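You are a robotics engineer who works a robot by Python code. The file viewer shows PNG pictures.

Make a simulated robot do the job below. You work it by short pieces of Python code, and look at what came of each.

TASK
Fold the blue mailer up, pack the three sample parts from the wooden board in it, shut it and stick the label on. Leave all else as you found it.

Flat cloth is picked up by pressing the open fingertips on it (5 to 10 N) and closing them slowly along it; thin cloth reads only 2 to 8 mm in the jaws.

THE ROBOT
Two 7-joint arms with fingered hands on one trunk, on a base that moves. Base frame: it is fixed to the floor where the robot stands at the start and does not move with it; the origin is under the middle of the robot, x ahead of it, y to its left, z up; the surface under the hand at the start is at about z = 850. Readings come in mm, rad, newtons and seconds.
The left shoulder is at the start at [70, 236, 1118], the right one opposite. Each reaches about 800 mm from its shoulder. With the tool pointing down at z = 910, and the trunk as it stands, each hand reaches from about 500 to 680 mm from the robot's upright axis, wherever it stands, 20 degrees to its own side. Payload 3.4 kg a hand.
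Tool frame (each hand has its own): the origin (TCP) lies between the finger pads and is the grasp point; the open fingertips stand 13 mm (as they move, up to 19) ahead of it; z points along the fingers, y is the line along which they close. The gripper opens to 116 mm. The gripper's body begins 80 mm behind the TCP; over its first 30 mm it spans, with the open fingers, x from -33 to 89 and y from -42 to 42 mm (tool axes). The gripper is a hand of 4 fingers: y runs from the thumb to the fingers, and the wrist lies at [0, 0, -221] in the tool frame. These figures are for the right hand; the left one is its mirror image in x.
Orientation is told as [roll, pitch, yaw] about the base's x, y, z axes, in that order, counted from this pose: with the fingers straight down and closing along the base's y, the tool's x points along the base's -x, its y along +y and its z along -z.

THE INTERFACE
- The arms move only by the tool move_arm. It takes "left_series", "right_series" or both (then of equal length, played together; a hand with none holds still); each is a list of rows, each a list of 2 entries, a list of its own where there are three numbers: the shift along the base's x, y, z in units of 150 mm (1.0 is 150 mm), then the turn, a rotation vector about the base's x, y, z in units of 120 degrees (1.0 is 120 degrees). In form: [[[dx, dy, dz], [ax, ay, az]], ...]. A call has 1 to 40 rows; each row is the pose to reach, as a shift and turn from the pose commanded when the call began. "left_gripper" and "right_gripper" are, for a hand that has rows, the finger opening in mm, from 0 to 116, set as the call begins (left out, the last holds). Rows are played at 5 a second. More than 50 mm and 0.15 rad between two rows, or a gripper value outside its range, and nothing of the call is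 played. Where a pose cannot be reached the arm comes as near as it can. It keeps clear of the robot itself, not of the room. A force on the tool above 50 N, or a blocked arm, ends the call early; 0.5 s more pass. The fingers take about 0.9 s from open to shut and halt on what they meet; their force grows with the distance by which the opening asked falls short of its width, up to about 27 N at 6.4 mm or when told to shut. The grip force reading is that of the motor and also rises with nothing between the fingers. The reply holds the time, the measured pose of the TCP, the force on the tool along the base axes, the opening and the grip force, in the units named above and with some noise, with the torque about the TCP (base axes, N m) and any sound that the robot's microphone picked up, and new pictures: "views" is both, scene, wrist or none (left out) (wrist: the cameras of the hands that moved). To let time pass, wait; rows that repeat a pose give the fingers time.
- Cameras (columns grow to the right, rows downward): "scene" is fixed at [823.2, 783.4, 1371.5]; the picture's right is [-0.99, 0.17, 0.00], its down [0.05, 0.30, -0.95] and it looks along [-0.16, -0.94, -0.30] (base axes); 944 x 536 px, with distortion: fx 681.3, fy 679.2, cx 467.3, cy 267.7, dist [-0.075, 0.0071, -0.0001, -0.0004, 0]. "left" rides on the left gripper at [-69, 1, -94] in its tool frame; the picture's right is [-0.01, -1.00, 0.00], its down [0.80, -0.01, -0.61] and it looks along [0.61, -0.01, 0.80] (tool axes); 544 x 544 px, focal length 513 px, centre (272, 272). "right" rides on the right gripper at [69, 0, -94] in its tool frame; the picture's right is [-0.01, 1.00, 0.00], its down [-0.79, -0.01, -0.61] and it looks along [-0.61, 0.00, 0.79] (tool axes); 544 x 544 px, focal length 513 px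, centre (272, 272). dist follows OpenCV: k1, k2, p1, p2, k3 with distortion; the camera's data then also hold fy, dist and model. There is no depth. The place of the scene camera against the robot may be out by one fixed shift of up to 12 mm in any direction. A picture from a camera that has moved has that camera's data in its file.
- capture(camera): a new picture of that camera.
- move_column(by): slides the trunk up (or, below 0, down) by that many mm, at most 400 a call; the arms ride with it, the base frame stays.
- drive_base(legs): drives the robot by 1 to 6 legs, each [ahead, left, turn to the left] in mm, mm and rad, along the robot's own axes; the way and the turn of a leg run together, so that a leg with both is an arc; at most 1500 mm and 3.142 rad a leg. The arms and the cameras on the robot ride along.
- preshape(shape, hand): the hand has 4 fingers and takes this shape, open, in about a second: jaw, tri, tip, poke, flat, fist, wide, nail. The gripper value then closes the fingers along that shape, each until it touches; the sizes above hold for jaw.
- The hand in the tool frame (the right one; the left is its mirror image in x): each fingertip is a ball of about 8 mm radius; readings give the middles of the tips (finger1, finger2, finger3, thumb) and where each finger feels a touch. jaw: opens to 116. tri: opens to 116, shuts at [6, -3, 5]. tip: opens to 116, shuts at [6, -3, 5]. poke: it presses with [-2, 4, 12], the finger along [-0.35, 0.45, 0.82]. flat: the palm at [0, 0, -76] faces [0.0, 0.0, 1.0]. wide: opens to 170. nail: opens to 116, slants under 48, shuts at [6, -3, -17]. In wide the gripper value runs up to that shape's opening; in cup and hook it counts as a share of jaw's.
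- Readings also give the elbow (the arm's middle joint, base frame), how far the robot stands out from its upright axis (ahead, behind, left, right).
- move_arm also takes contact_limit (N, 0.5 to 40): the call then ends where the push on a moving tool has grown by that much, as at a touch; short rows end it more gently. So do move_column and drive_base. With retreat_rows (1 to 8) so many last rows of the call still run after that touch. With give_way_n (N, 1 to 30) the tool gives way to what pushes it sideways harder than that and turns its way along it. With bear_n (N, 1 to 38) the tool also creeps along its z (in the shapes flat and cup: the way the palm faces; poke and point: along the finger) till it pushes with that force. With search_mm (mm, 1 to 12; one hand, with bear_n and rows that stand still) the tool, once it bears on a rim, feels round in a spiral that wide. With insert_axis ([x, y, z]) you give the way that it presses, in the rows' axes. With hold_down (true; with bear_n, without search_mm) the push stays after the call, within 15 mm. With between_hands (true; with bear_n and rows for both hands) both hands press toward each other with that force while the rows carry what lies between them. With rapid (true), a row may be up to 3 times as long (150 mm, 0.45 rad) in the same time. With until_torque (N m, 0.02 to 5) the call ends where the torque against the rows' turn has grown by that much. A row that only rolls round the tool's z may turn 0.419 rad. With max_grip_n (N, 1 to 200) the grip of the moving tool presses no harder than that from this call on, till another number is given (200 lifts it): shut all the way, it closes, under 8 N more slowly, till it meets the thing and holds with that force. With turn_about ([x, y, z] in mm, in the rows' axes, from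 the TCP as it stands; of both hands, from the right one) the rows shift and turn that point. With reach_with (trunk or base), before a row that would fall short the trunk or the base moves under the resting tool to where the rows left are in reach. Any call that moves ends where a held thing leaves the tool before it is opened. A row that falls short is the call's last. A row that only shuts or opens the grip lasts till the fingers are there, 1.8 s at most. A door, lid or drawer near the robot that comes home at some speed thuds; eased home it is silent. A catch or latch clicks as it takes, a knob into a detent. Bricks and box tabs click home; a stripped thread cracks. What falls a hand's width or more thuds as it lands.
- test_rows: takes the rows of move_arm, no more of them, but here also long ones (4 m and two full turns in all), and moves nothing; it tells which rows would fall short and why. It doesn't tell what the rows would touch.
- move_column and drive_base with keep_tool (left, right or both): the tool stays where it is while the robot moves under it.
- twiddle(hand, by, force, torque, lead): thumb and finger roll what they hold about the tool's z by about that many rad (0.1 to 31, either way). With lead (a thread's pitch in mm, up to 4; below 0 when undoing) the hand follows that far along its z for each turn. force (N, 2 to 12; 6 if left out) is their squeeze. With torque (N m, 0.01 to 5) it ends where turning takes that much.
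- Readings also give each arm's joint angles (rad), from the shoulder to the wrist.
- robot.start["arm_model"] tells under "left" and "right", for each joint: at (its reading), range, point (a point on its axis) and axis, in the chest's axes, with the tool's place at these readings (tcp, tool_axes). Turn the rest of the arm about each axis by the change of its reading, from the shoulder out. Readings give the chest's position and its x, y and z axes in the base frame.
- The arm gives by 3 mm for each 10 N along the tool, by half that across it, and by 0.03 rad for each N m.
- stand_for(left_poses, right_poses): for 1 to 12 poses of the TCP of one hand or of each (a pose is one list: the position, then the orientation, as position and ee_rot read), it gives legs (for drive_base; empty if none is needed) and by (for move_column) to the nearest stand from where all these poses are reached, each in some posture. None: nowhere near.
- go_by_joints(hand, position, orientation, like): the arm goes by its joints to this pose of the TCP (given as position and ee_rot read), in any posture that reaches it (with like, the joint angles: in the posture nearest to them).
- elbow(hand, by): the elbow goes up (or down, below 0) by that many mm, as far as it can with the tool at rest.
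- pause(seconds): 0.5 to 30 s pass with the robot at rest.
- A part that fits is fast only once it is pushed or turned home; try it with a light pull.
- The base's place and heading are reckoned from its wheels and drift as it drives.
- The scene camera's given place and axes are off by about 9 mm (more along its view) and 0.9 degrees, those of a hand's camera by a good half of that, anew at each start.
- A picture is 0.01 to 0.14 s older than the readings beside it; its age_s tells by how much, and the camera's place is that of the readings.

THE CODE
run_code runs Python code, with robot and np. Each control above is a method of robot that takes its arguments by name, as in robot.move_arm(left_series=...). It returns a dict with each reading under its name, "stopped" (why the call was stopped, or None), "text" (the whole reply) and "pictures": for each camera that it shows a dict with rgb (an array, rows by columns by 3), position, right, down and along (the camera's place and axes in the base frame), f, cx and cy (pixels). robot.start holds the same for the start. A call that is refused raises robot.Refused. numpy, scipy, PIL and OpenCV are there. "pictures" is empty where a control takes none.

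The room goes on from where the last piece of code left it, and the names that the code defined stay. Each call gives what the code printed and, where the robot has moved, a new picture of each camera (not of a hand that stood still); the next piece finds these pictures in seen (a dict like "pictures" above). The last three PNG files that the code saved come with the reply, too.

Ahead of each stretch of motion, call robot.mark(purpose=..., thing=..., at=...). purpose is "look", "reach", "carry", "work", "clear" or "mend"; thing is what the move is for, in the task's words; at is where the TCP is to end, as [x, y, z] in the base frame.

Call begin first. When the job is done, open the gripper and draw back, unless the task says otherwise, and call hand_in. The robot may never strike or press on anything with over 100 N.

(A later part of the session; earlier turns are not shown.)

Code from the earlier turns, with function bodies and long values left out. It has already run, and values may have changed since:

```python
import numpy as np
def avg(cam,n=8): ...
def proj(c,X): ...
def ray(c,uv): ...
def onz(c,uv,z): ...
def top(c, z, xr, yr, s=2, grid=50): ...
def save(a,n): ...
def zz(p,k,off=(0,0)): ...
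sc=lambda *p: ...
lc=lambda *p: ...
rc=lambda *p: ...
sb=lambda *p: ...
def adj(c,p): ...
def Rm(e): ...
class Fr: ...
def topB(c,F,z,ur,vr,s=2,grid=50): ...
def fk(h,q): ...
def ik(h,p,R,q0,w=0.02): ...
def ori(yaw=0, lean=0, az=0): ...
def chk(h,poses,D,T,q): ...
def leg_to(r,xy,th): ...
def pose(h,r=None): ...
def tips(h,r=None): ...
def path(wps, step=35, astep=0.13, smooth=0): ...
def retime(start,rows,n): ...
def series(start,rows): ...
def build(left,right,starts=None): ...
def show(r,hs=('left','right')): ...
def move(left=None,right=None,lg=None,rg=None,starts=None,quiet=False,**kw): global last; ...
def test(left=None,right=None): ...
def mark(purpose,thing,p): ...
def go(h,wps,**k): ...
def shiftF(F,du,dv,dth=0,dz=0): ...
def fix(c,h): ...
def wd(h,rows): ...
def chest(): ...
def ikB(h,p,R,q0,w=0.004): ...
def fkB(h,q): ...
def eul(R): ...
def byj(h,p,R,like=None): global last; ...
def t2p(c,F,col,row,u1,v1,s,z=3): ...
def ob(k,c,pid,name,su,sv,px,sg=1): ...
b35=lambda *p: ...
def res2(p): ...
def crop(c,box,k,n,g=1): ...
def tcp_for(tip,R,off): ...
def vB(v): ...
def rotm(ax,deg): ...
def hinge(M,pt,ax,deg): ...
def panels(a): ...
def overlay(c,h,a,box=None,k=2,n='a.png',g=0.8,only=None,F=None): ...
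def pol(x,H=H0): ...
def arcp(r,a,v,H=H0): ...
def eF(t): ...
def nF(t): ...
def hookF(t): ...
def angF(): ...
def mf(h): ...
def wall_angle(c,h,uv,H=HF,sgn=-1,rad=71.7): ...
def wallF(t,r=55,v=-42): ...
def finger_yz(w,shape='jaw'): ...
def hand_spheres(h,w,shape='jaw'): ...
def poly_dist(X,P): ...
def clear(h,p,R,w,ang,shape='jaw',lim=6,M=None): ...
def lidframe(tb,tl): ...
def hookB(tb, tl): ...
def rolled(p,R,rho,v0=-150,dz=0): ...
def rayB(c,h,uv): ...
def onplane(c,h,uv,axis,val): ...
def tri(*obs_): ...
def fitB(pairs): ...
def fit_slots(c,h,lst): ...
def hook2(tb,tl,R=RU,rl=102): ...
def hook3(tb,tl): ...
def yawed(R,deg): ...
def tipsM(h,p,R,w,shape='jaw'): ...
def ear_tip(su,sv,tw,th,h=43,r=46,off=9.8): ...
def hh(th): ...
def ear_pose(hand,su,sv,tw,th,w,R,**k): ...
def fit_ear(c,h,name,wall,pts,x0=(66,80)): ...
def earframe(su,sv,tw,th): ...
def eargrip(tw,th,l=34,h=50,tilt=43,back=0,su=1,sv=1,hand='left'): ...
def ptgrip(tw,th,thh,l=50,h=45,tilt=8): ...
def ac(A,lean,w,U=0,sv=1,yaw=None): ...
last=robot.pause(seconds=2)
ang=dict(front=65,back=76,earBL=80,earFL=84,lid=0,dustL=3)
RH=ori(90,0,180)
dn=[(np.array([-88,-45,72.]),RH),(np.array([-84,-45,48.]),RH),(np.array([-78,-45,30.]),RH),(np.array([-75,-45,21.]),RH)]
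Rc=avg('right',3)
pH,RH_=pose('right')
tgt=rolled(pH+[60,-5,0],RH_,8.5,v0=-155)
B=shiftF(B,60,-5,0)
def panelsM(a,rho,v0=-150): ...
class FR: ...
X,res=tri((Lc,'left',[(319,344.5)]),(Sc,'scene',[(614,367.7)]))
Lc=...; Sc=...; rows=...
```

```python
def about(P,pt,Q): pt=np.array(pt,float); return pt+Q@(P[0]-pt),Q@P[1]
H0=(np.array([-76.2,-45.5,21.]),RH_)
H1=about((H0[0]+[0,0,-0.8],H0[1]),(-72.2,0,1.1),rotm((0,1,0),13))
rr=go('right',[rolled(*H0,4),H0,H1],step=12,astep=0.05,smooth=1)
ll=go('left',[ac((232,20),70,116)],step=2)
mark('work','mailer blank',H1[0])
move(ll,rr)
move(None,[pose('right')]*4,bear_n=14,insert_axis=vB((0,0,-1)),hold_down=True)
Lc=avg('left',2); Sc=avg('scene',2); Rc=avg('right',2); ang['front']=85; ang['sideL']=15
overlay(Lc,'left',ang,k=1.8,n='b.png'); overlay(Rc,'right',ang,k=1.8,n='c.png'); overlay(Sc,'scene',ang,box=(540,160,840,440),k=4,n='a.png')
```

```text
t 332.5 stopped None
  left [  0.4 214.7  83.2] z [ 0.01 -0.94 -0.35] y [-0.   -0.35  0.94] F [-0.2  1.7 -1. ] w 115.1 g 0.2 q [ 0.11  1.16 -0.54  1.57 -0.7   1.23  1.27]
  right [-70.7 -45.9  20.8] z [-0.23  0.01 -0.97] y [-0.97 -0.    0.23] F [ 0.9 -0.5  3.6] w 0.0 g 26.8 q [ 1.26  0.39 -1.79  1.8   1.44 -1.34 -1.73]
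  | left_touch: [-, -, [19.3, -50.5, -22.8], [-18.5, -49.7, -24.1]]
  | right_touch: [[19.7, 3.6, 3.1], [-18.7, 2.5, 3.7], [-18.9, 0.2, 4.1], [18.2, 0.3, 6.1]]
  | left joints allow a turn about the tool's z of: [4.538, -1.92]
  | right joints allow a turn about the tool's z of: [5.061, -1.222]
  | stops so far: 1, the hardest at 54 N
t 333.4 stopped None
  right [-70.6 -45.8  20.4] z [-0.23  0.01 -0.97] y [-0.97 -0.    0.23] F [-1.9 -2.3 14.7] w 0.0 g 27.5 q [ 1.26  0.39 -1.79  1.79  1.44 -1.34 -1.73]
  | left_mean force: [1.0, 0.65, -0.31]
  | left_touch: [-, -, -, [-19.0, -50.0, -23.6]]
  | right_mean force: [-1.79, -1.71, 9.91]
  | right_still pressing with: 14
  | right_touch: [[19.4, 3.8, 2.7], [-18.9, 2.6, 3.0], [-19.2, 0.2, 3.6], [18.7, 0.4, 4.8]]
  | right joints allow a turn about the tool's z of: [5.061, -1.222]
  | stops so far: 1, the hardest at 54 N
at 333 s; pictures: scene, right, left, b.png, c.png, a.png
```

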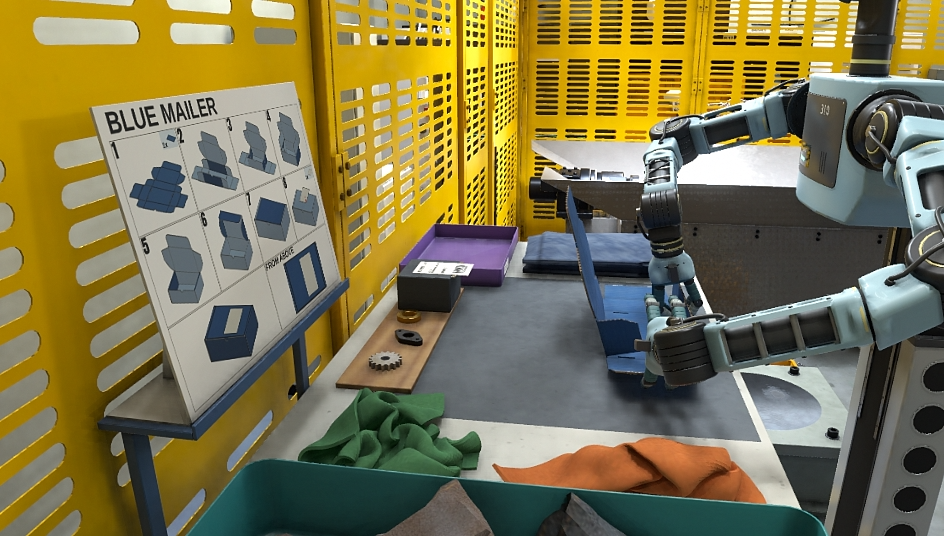

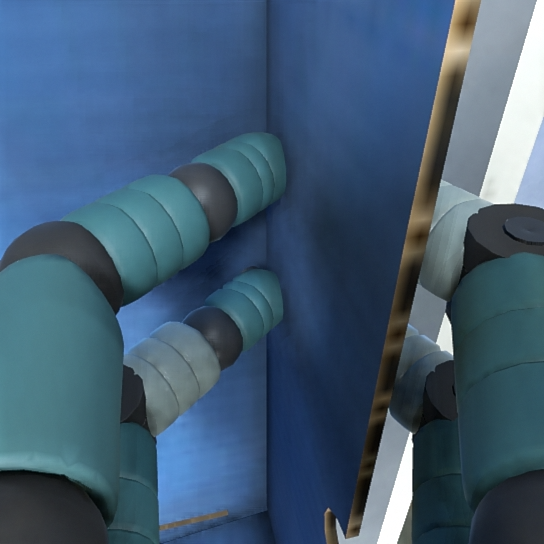

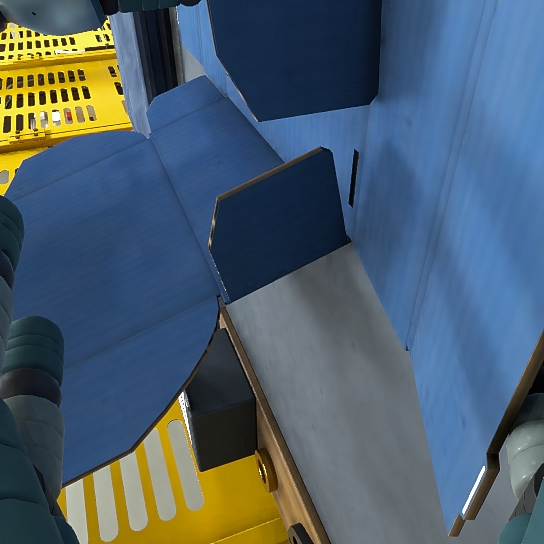

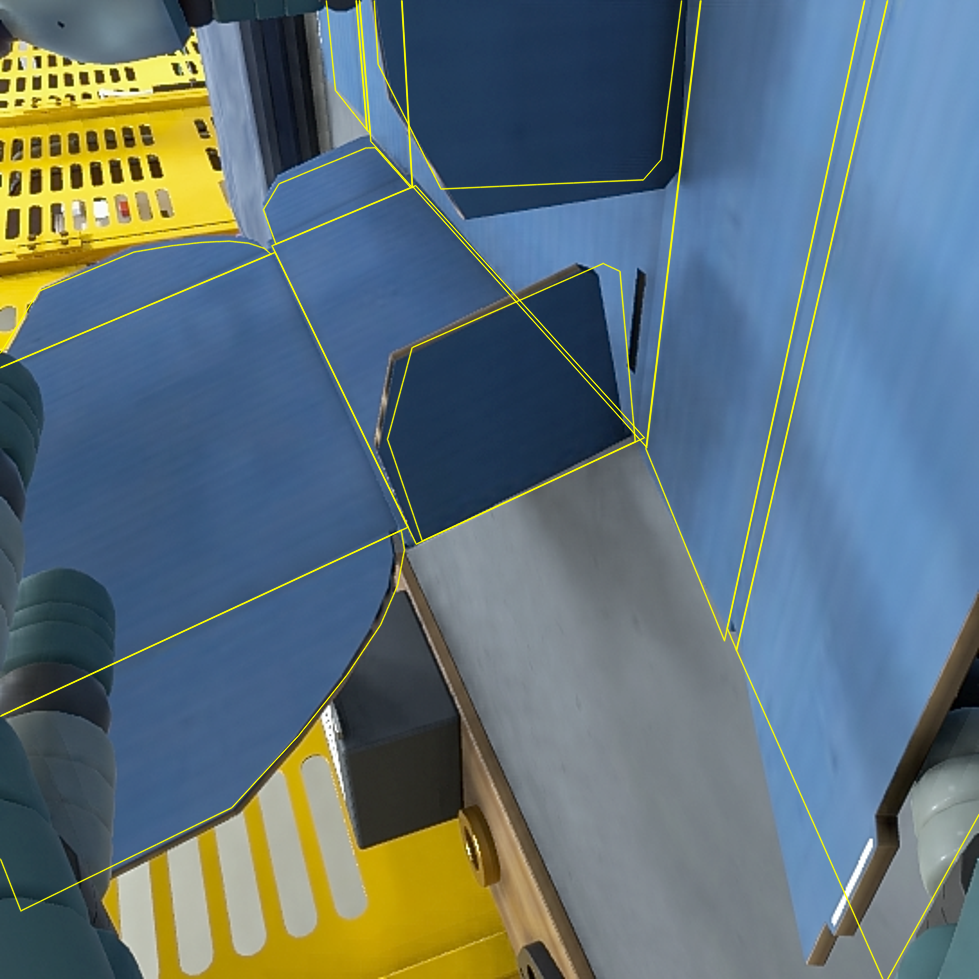

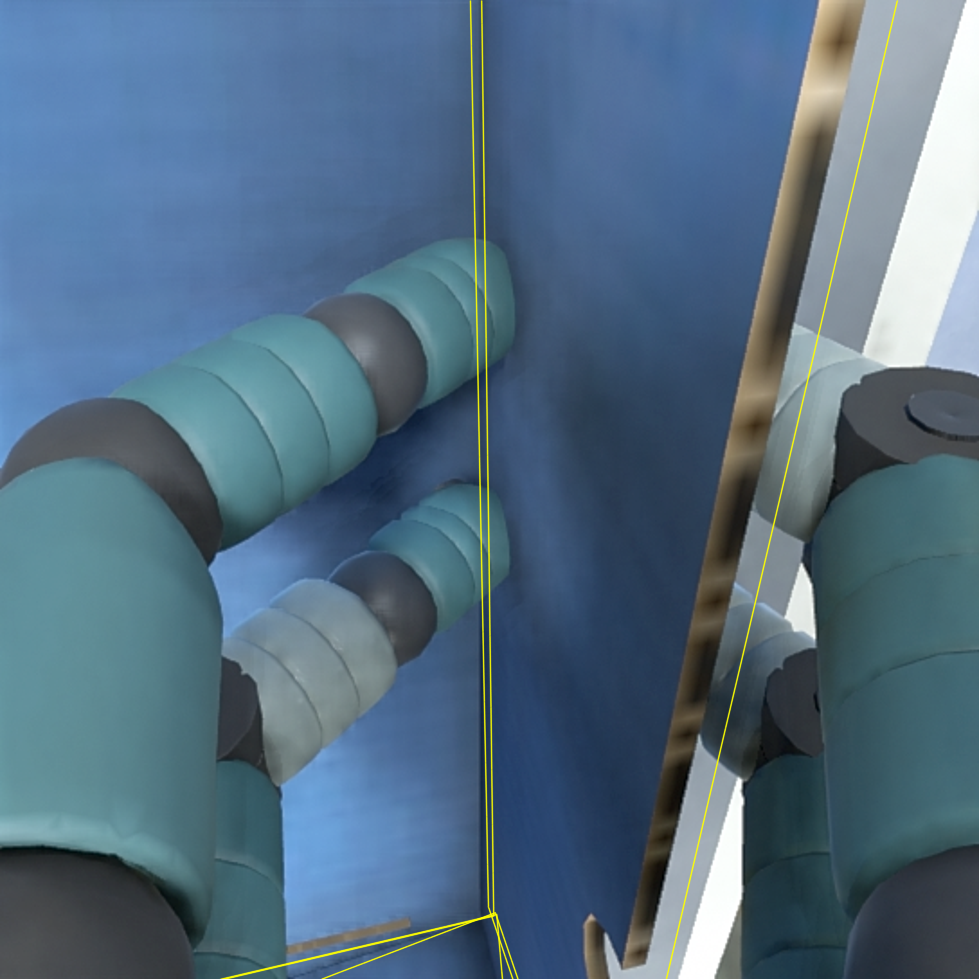

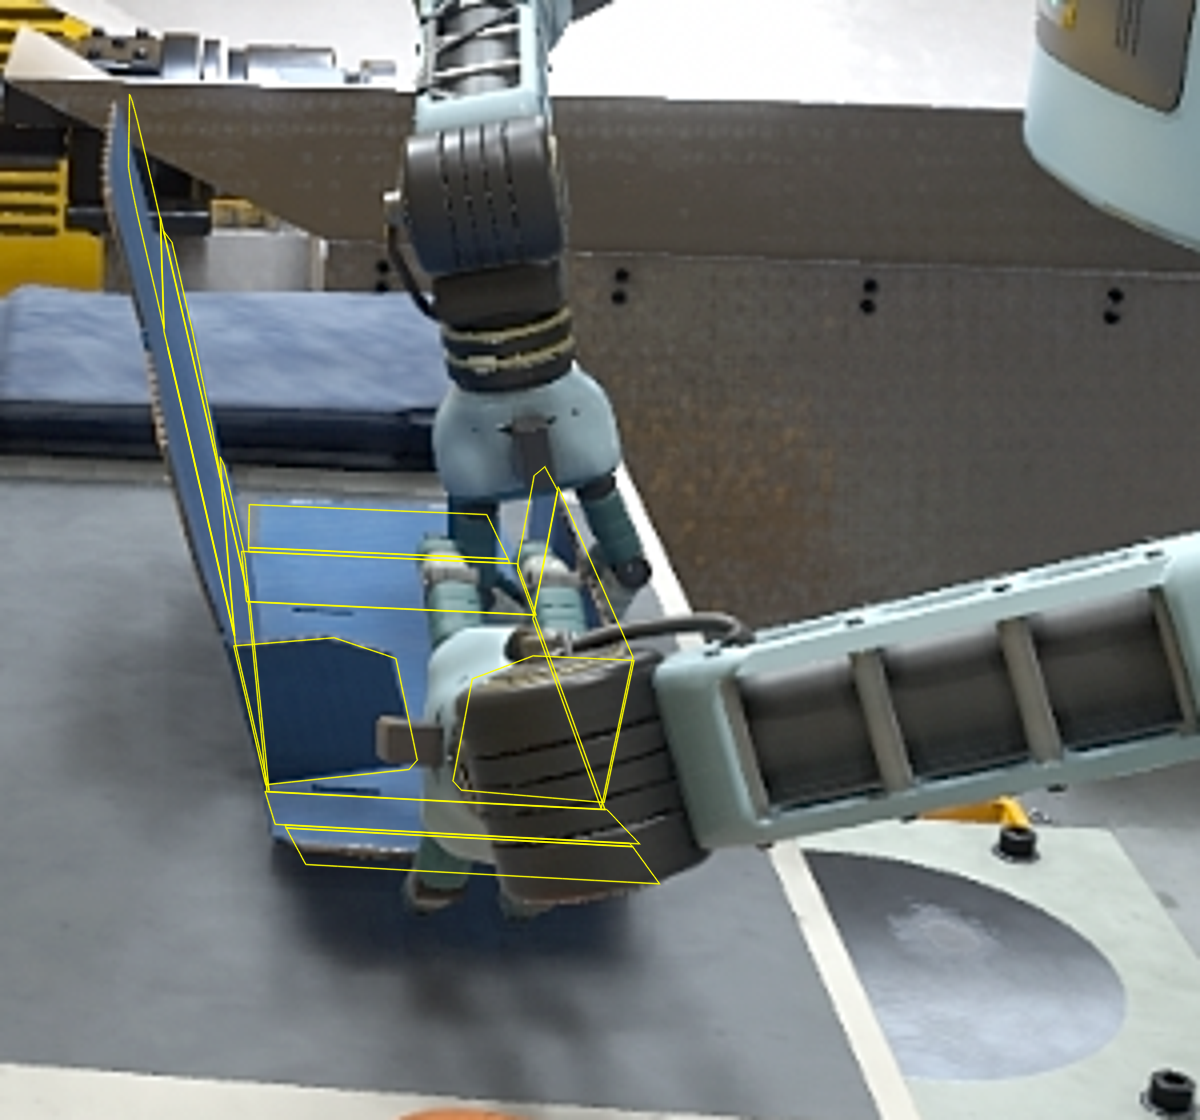

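```python
rows=go('left',[ac((222,34),73,116),ac((198,46),78,116),ac((168,52),85,116)],step=14,astep=0.06,smooth=1)
mark('work','left side wall of the mailer',ac((122.6,52),95,116)[0])
move(rows); print(tips('left').round(1),mf('right'))
Lc=avg('left',2); Sc=avg('scene',2); Rc=avg('right',2); ang.update(front=88,back=74,sideL=50)
overlay(Lc,'left',ang,k=1.8,n='b.png'); overlay(Sc,'scene',ang,box=(540,160,840,440),k=4,n='a.png')
```

```text
t 335.0 stopped None
  left [ -0.4 167.  118.9] z [-0.   -1.   -0.09] y [ 0.   -0.09  1.  ] F [ 0.1  2.2 -0.9] w 115.8 g 0.3 q [ 0.1   1.03 -0.52  1.57 -0.56  1.27  1.24]
  | left_touch: [-, -, [18.0, -60.7, 9.4], [-18.5, -61.4, 9.3]]
  | right_still pressing with: 14
  | right_touch: [[19.4, 3.6, 2.7], [-18.7, 3.1, 2.6], [-17.9, 1.0, 4.2], [18.9, 0.5, 5.5]]
  | left joints allow a turn about the tool's z of: [4.538, -1.92]
  | stops so far: 1, the hardest at 54 N
[[-19.1 156.2 183.4]
 [ 19.1 156.4 185. ]
 [ 18.  167.9  52.2]
 [-19.7 167.8  52.1]] [-2.2 -1.7 12.7]
at 335 s; pictures: scene, left, b.png, a.png
```

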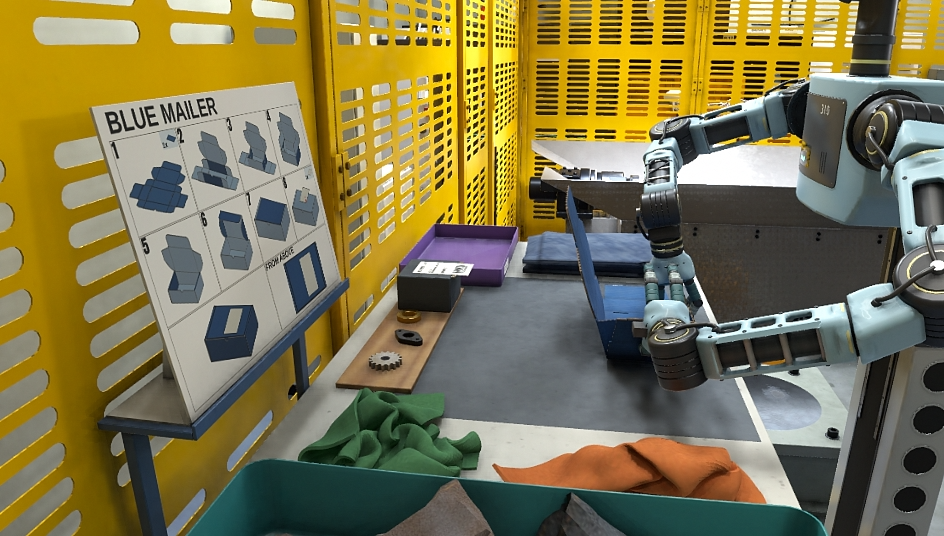

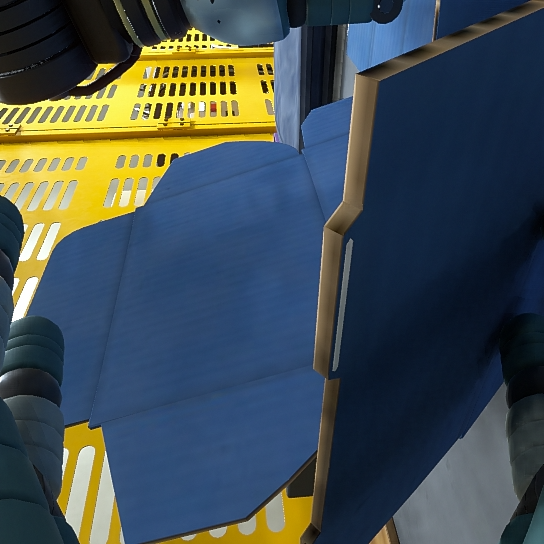

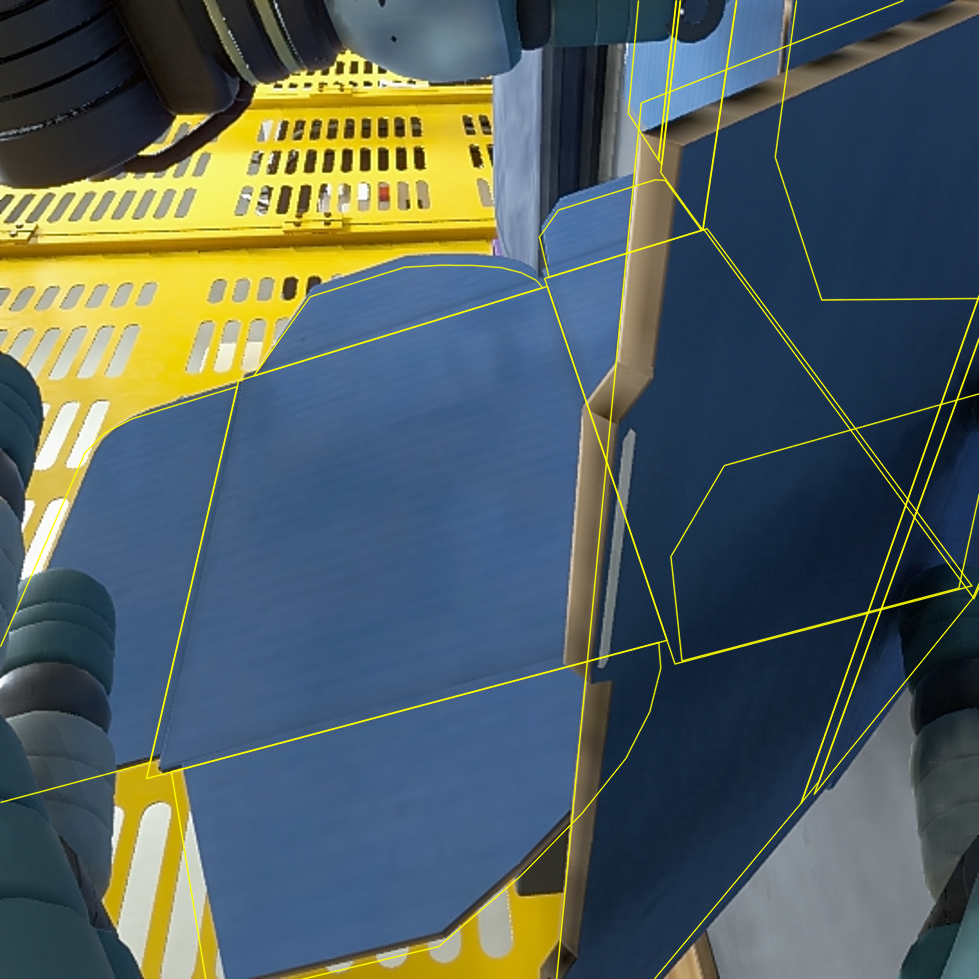

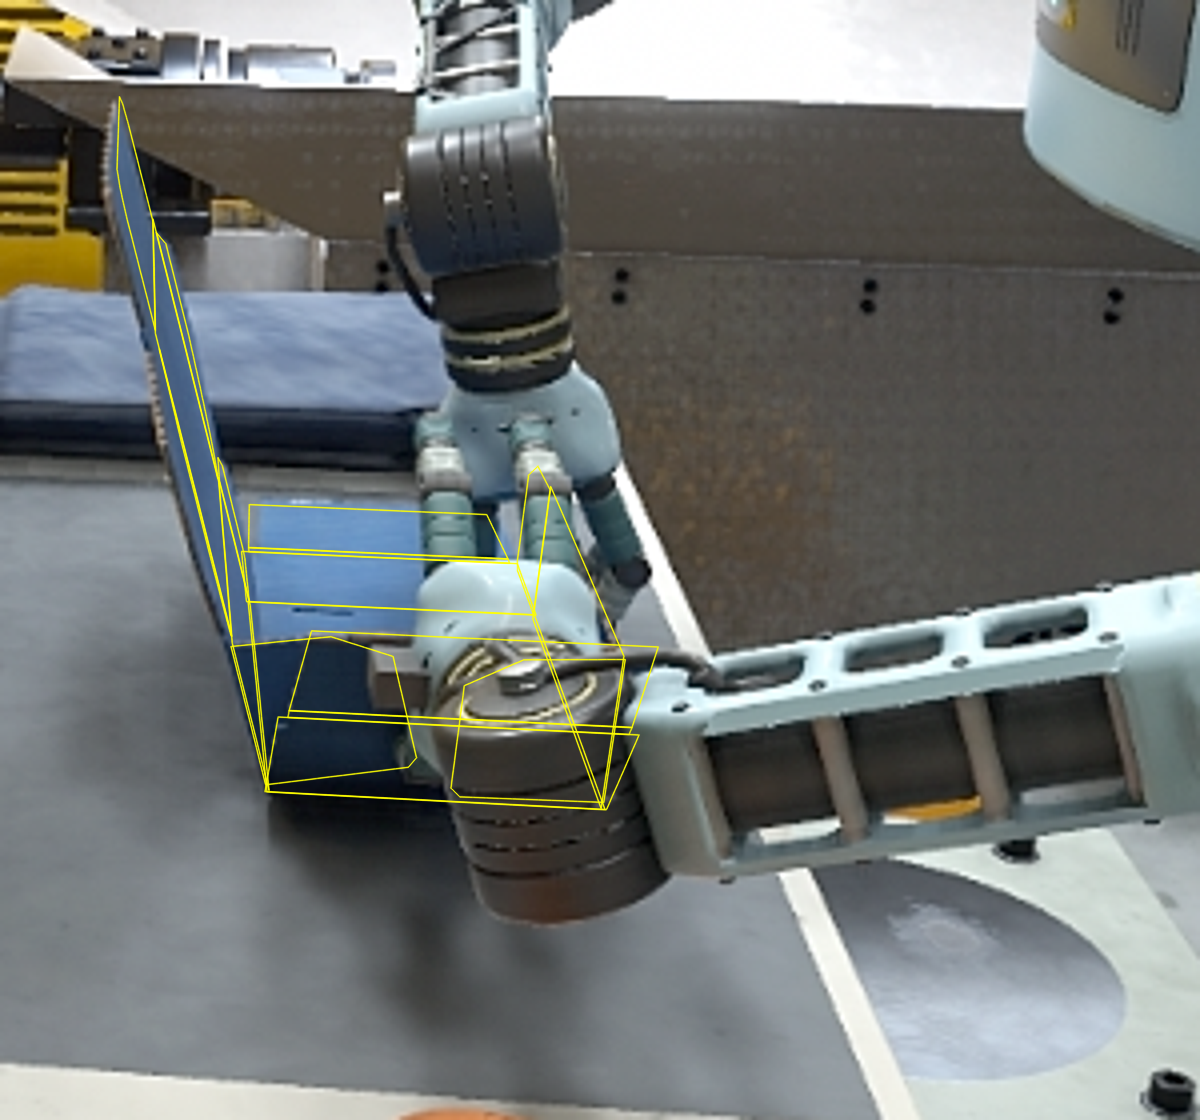

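```python
rows=go('left',[ac((145,55),90,116),ac((121.5,55),96,116)],step=12,astep=0.06,smooth=1)
move(rows); print(tips('left').round(1),mf('right'))
Lc=avg('left',2); Sc=avg('scene',2); Rc=avg('right',2); ang.update(front=88,back=73,sideL=90,earFL=90,earBL=90)
overlay(Lc,'left',ang,k=1.8,n='b.png'); overlay(Rc,'right',ang,k=1.8,n='c.png'); overlay(Sc,'scene',ang,box=(540,160,840,440),k=4,n='a.png')
```

```text
t 336.2 stopped None
  left [  0.8 134.  121.7] z [ 0.   -0.99  0.11] y [0.   0.11 0.99] F [0.2 1.2 0.2] w 115.6 g 0.1 q [ 0.11  0.87 -0.55  1.48 -0.51  1.33  1.17]
  | left_touch: [-, -, -, [-19.0, -64.4, 12.2]]
  | right_still pressing with: 14
  | right_touch: [[19.6, 3.9, 3.2], [-18.9, 3.1, 3.0], [-18.9, -0.2, 4.3], [19.5, -0.1, 5.4]]
  | left joints allow a turn about the tool's z of: [4.538, -2.094]
  | stops so far: 1, the hardest at 54 N
[[-17.9 135.7 187.1]
 [ 20.3 136.3 188.6]
 [ 20.2 122.2  56. ]
 [-18.6 122.   57.8]] [-1.1 -2.  13. ]
at 336 s; pictures: scene, left, b.png, c.png, a.png
```

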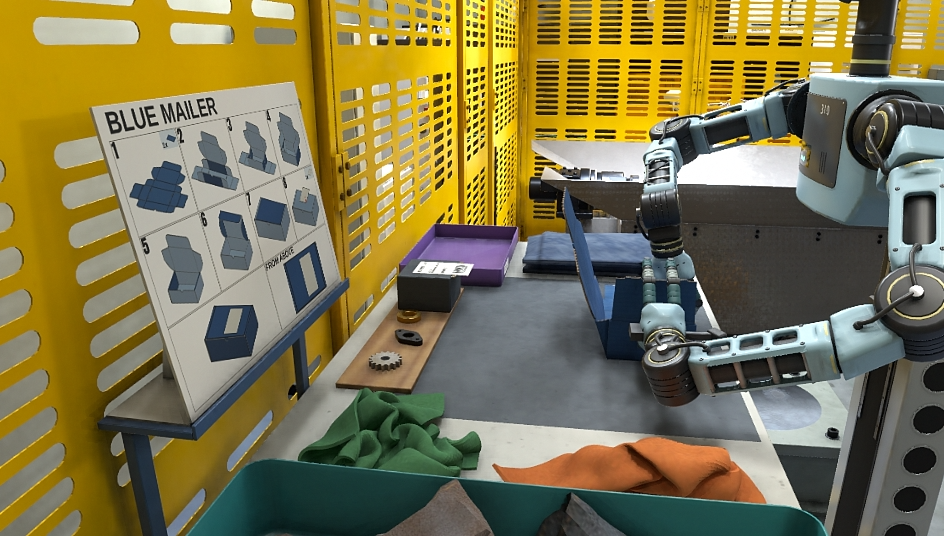

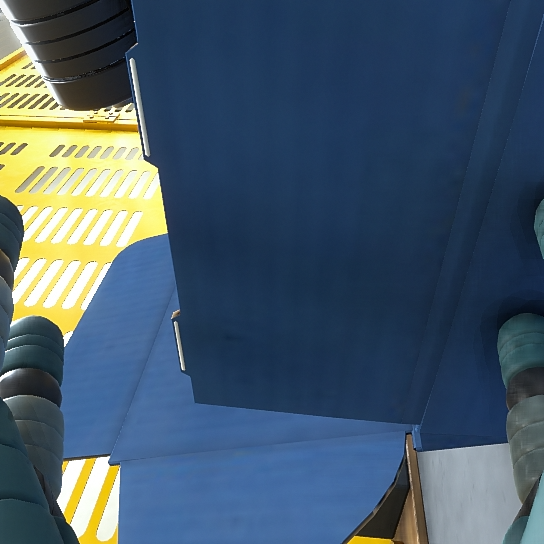

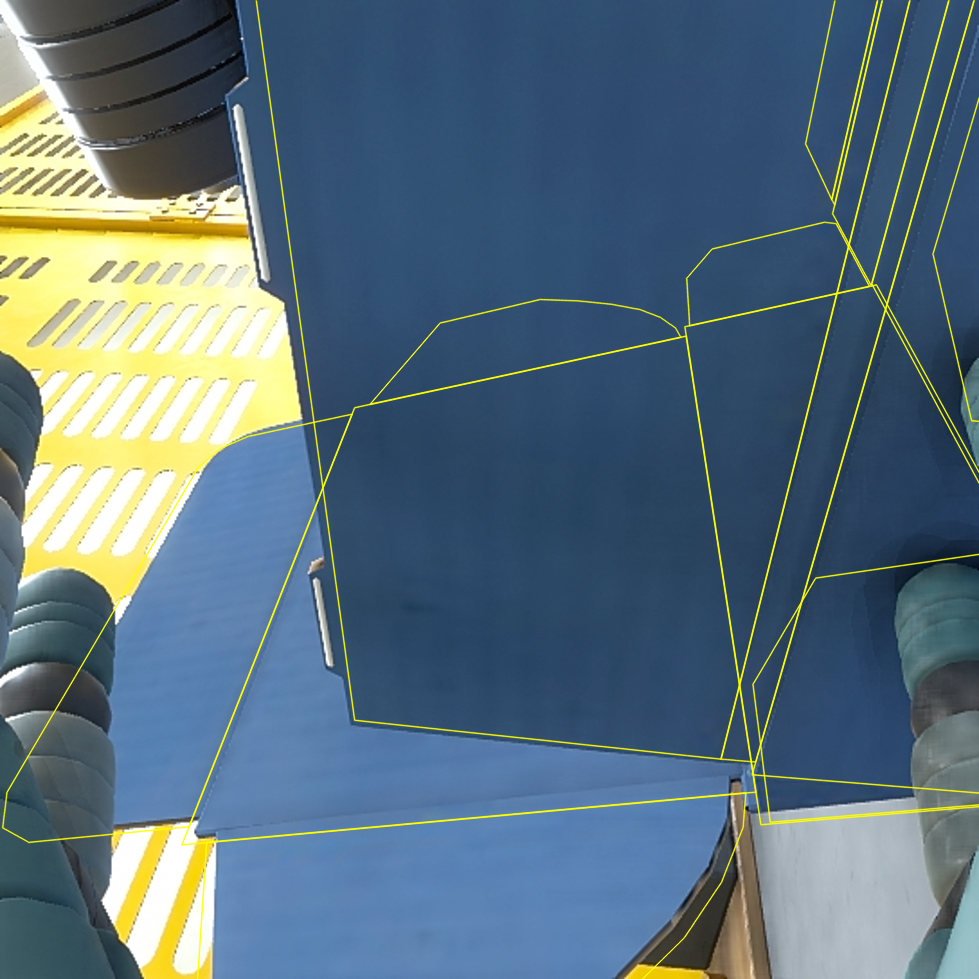

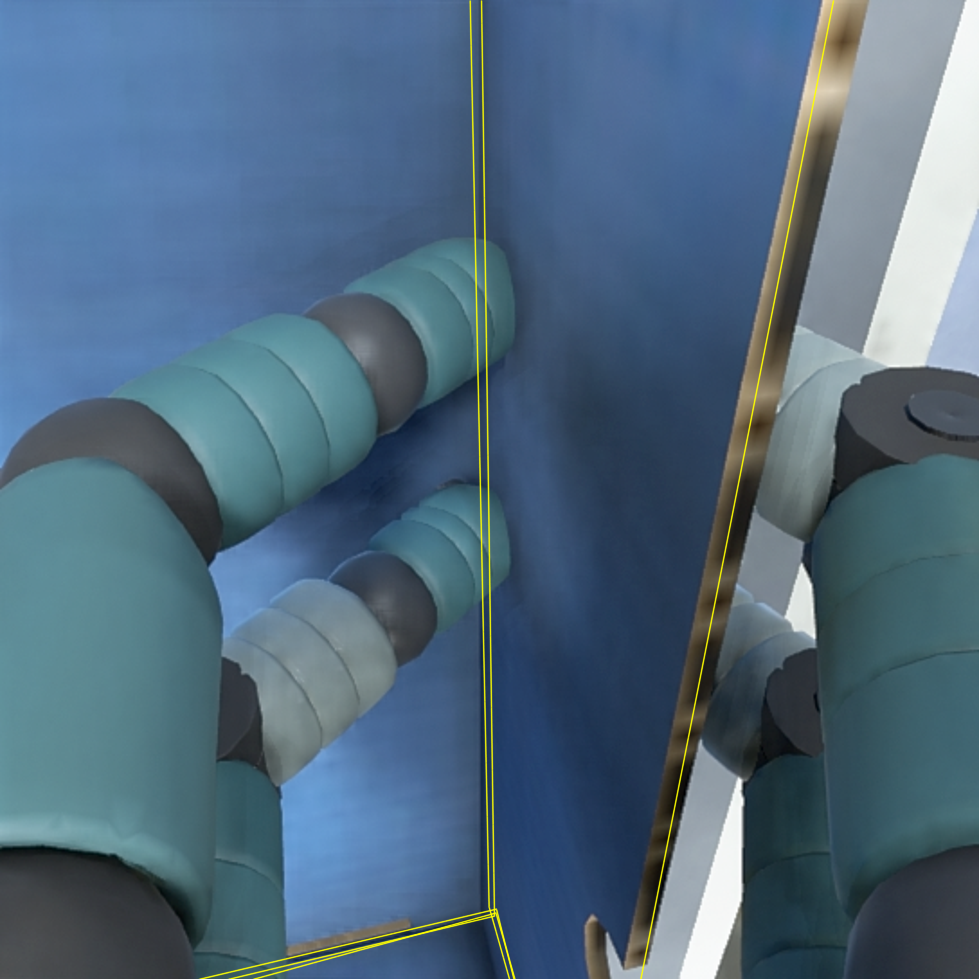

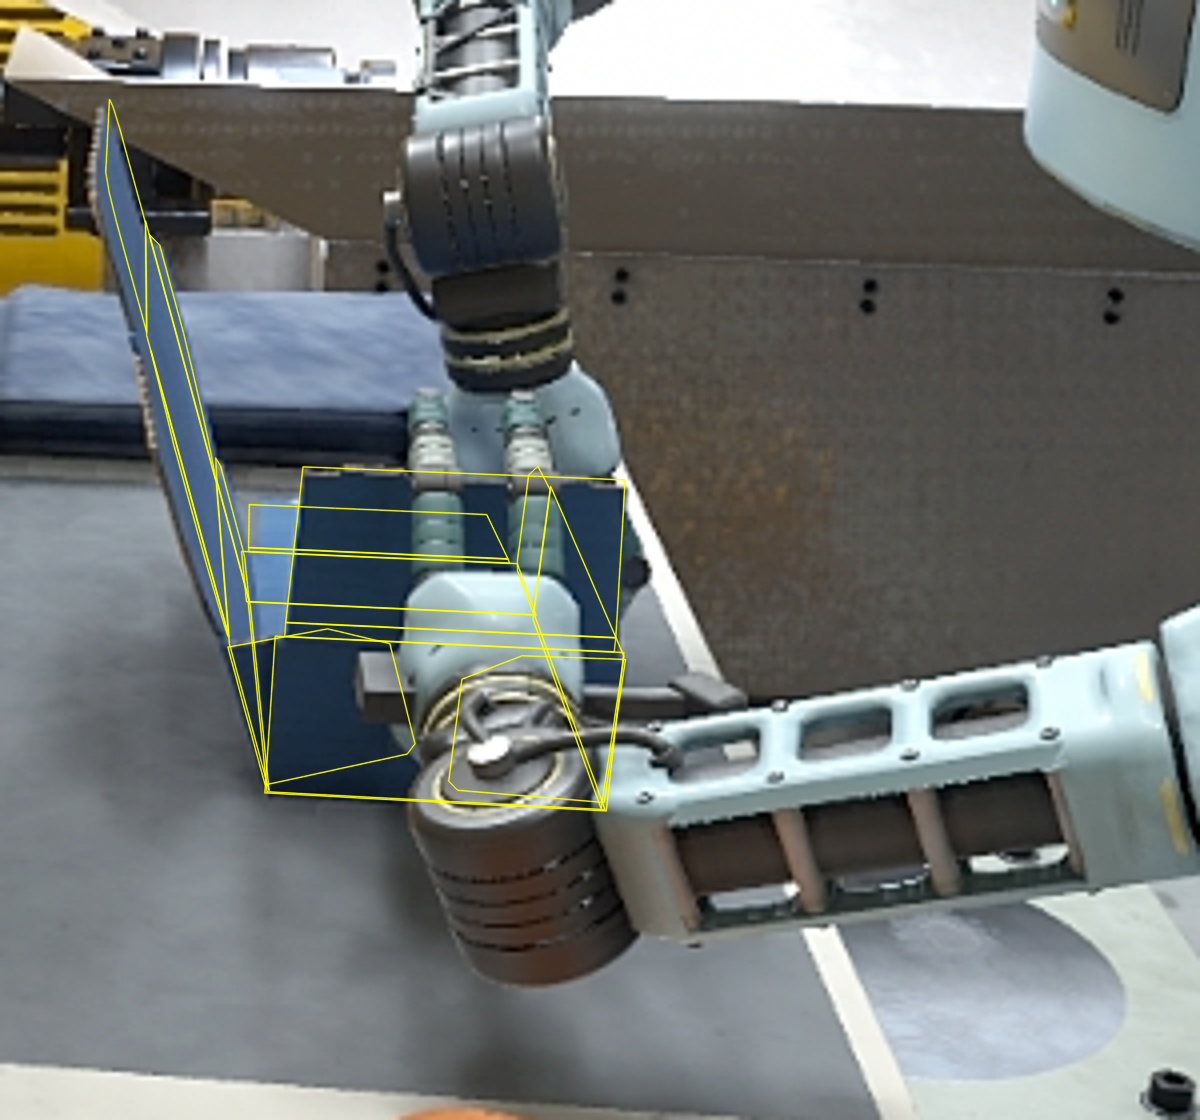

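```python
mark('work','left inner wall of the mailer',ac((122.3,42),0,8)[0])
move(go('left',[ac((122,47),94,84)],step=10),lg=84,quiet=True); print(tips('left').round(1),last['left_width'])
move(go('left',[ac((122.5,49),84,48)],step=8,astep=0.07),lg=48,quiet=True); print(tips('left').round(1),last['left_width'])
move(go('left',[ac((122.5,50),64,48),ac((122.3,50),44,42)],astep=0.1),lg=42); print(tips('left').round(1),mf('right'))
Lc=avg('left',2); Sc=avg('scene',2); ang.update(stripL=45,innerL=45,back=72)
overlay(Lc,'left',ang,k=1.8,n='b.png',only=['sideL','stripL','innerL','earBL','back']); overlay(Sc,'scene',ang,box=(540,160,840,440),k=4,n='a.png')
```

```text
[[-19.3 127.5 121.7]
 [ 18.5 127.  122.3]
 [ 18.7 124.   69.5]
 [-18.7 122.9  59.2]] 45.8
[[-19.5 112.5 119.7]
 [ 18.4 114.8 111.1]
 [ 18.4 119.4  49.1]
 [-19.3 119.5  48.3]] 50.5
t 341.6 stopped None
  left [  0.7 107.3  75.5] z [-0.   -0.7  -0.72] y [-0.   -0.72  0.7 ] F [-0.6  5.   6.2] w 41.3 g 0.0 q [ 0.5   1.11 -0.9   1.98 -1.42  0.96  2.08]
  | left_touch: [[-19.8, 25.5, 11.0], [17.5, 25.8, 9.9], -, -]
  | right_still pressing with: 14
  | right_touch: [[18.7, 4.6, 2.7], [-18.3, 3.2, 3.1], [-18.8, -0.1, 4.2], [18.9, -0.1, 5.6]]
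  | left joints allow a turn about the tool's z of: [5.061, -0.873]
  | stops so far: 1, the hardest at 54 N
[[-18.4  83.2  91.9]
 [ 19.9  85.3  91.9]
 [ 20.1 124.5  52.2]
 [-18.7 124.4  51.4]] [-1.  -5.7 15.5]
at 342 s; pictures: scene, left, b.png, a.png
```

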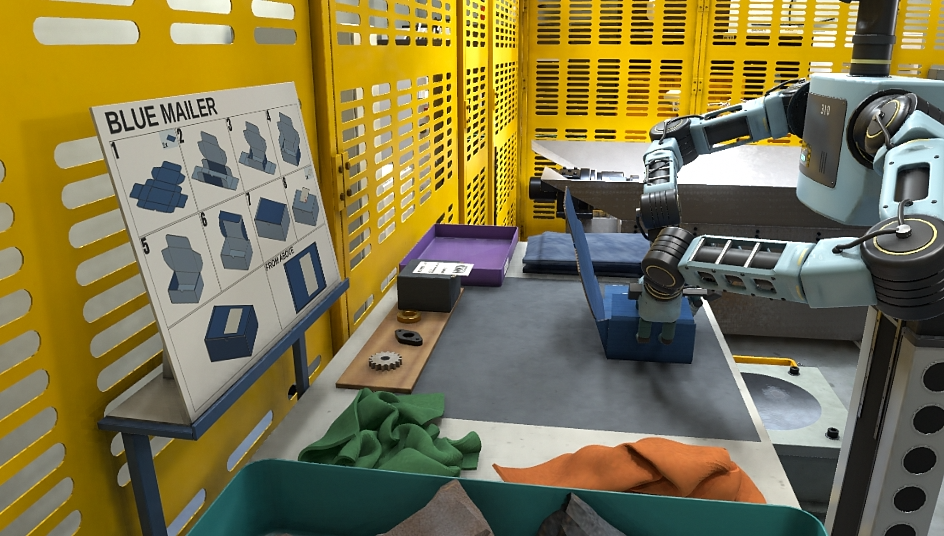

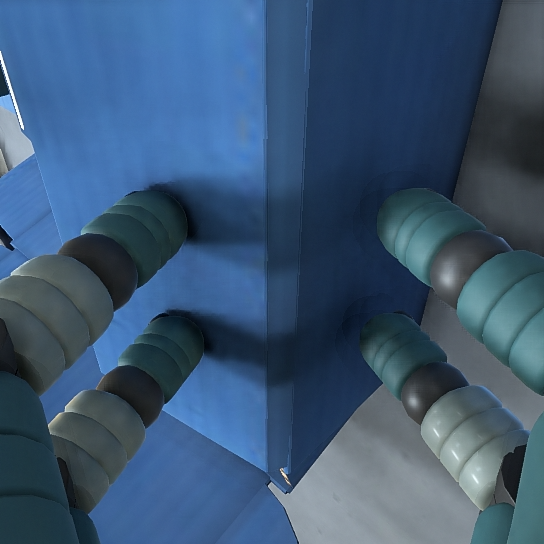

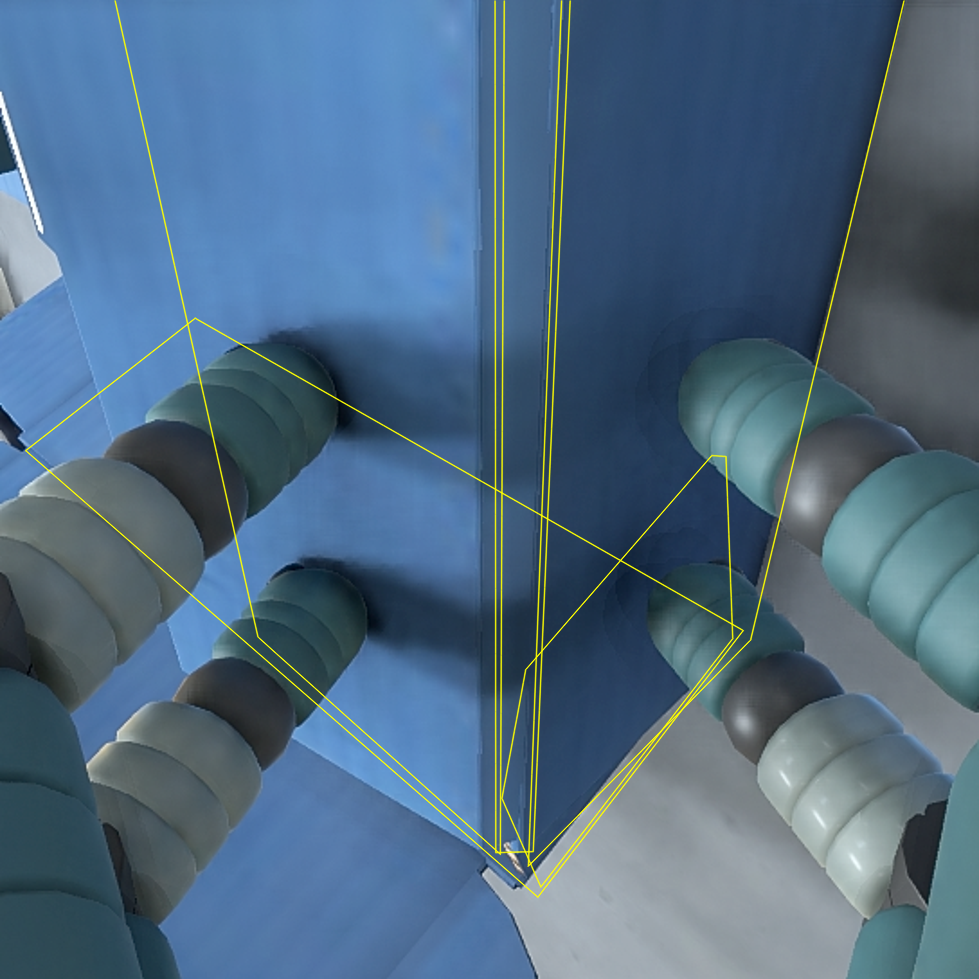

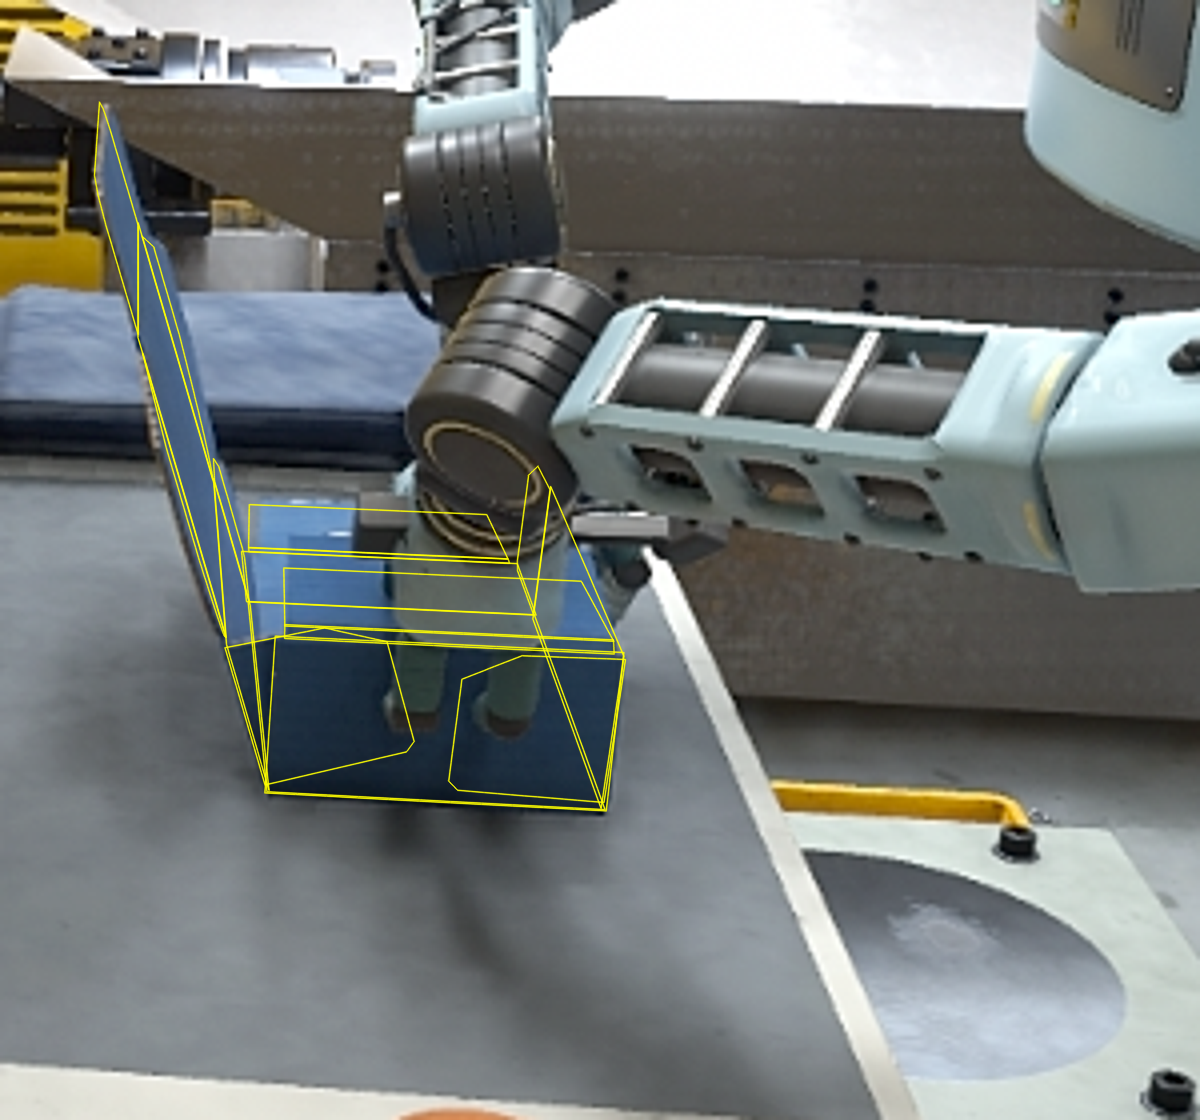

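```python
move(go('left',[ac((124,50),32,42),ac((124,51),20,42)],astep=0.08)); print(tips('left').round(1),mf('right'))
last=robot.pause(seconds=0.6); print(mf('left'))
Lc=avg('left',2); Sc=avg('scene',2); ang.update(stripL=50,innerL=60,back=72)
overlay(Lc,'left',ang,k=1.8,n='b.png',only=['sideL','stripL','innerL','earBL','back']); overlay(Sc,'scene',ang,box=(540,160,840,440),k=4,n='a.png')
```

```text
t 343.4 stopped None
  left [ 2.2 98.7 75.9] z [ 0.01 -0.37 -0.93] y [-0.   -0.93  0.37] F [ 0.2  9.  30.2] w 42.3 g 0.1 q [ 0.73  0.94 -1.04  2.07 -1.86  1.29  2.54]
  | left_touch: [[-20.5, 31.3, 11.8], [17.9, 31.3, 12.0], -, -]
  | right_still pressing with: 14
  | right_touch: [[18.6, 2.6, 3.0], [-18.2, 2.5, 3.0], [-18.2, -1.7, 3.4], [19.2, 0.8, 5.4]]
  | left joints allow a turn about the tool's z of: [5.585, -1.047]
  | stops so far: 1, the hardest at 54 N
[[-16.6  70.6  83.1]
 [ 21.7  69.1  83.6]
 [ 21.5 123.5  60.9]
 [-17.3 123.6  60. ]] [ 1.2 -3.5 14.3]
[-0.2  8.6 30.5]
at 344 s; pictures: scene, left, b.png, a.png
```

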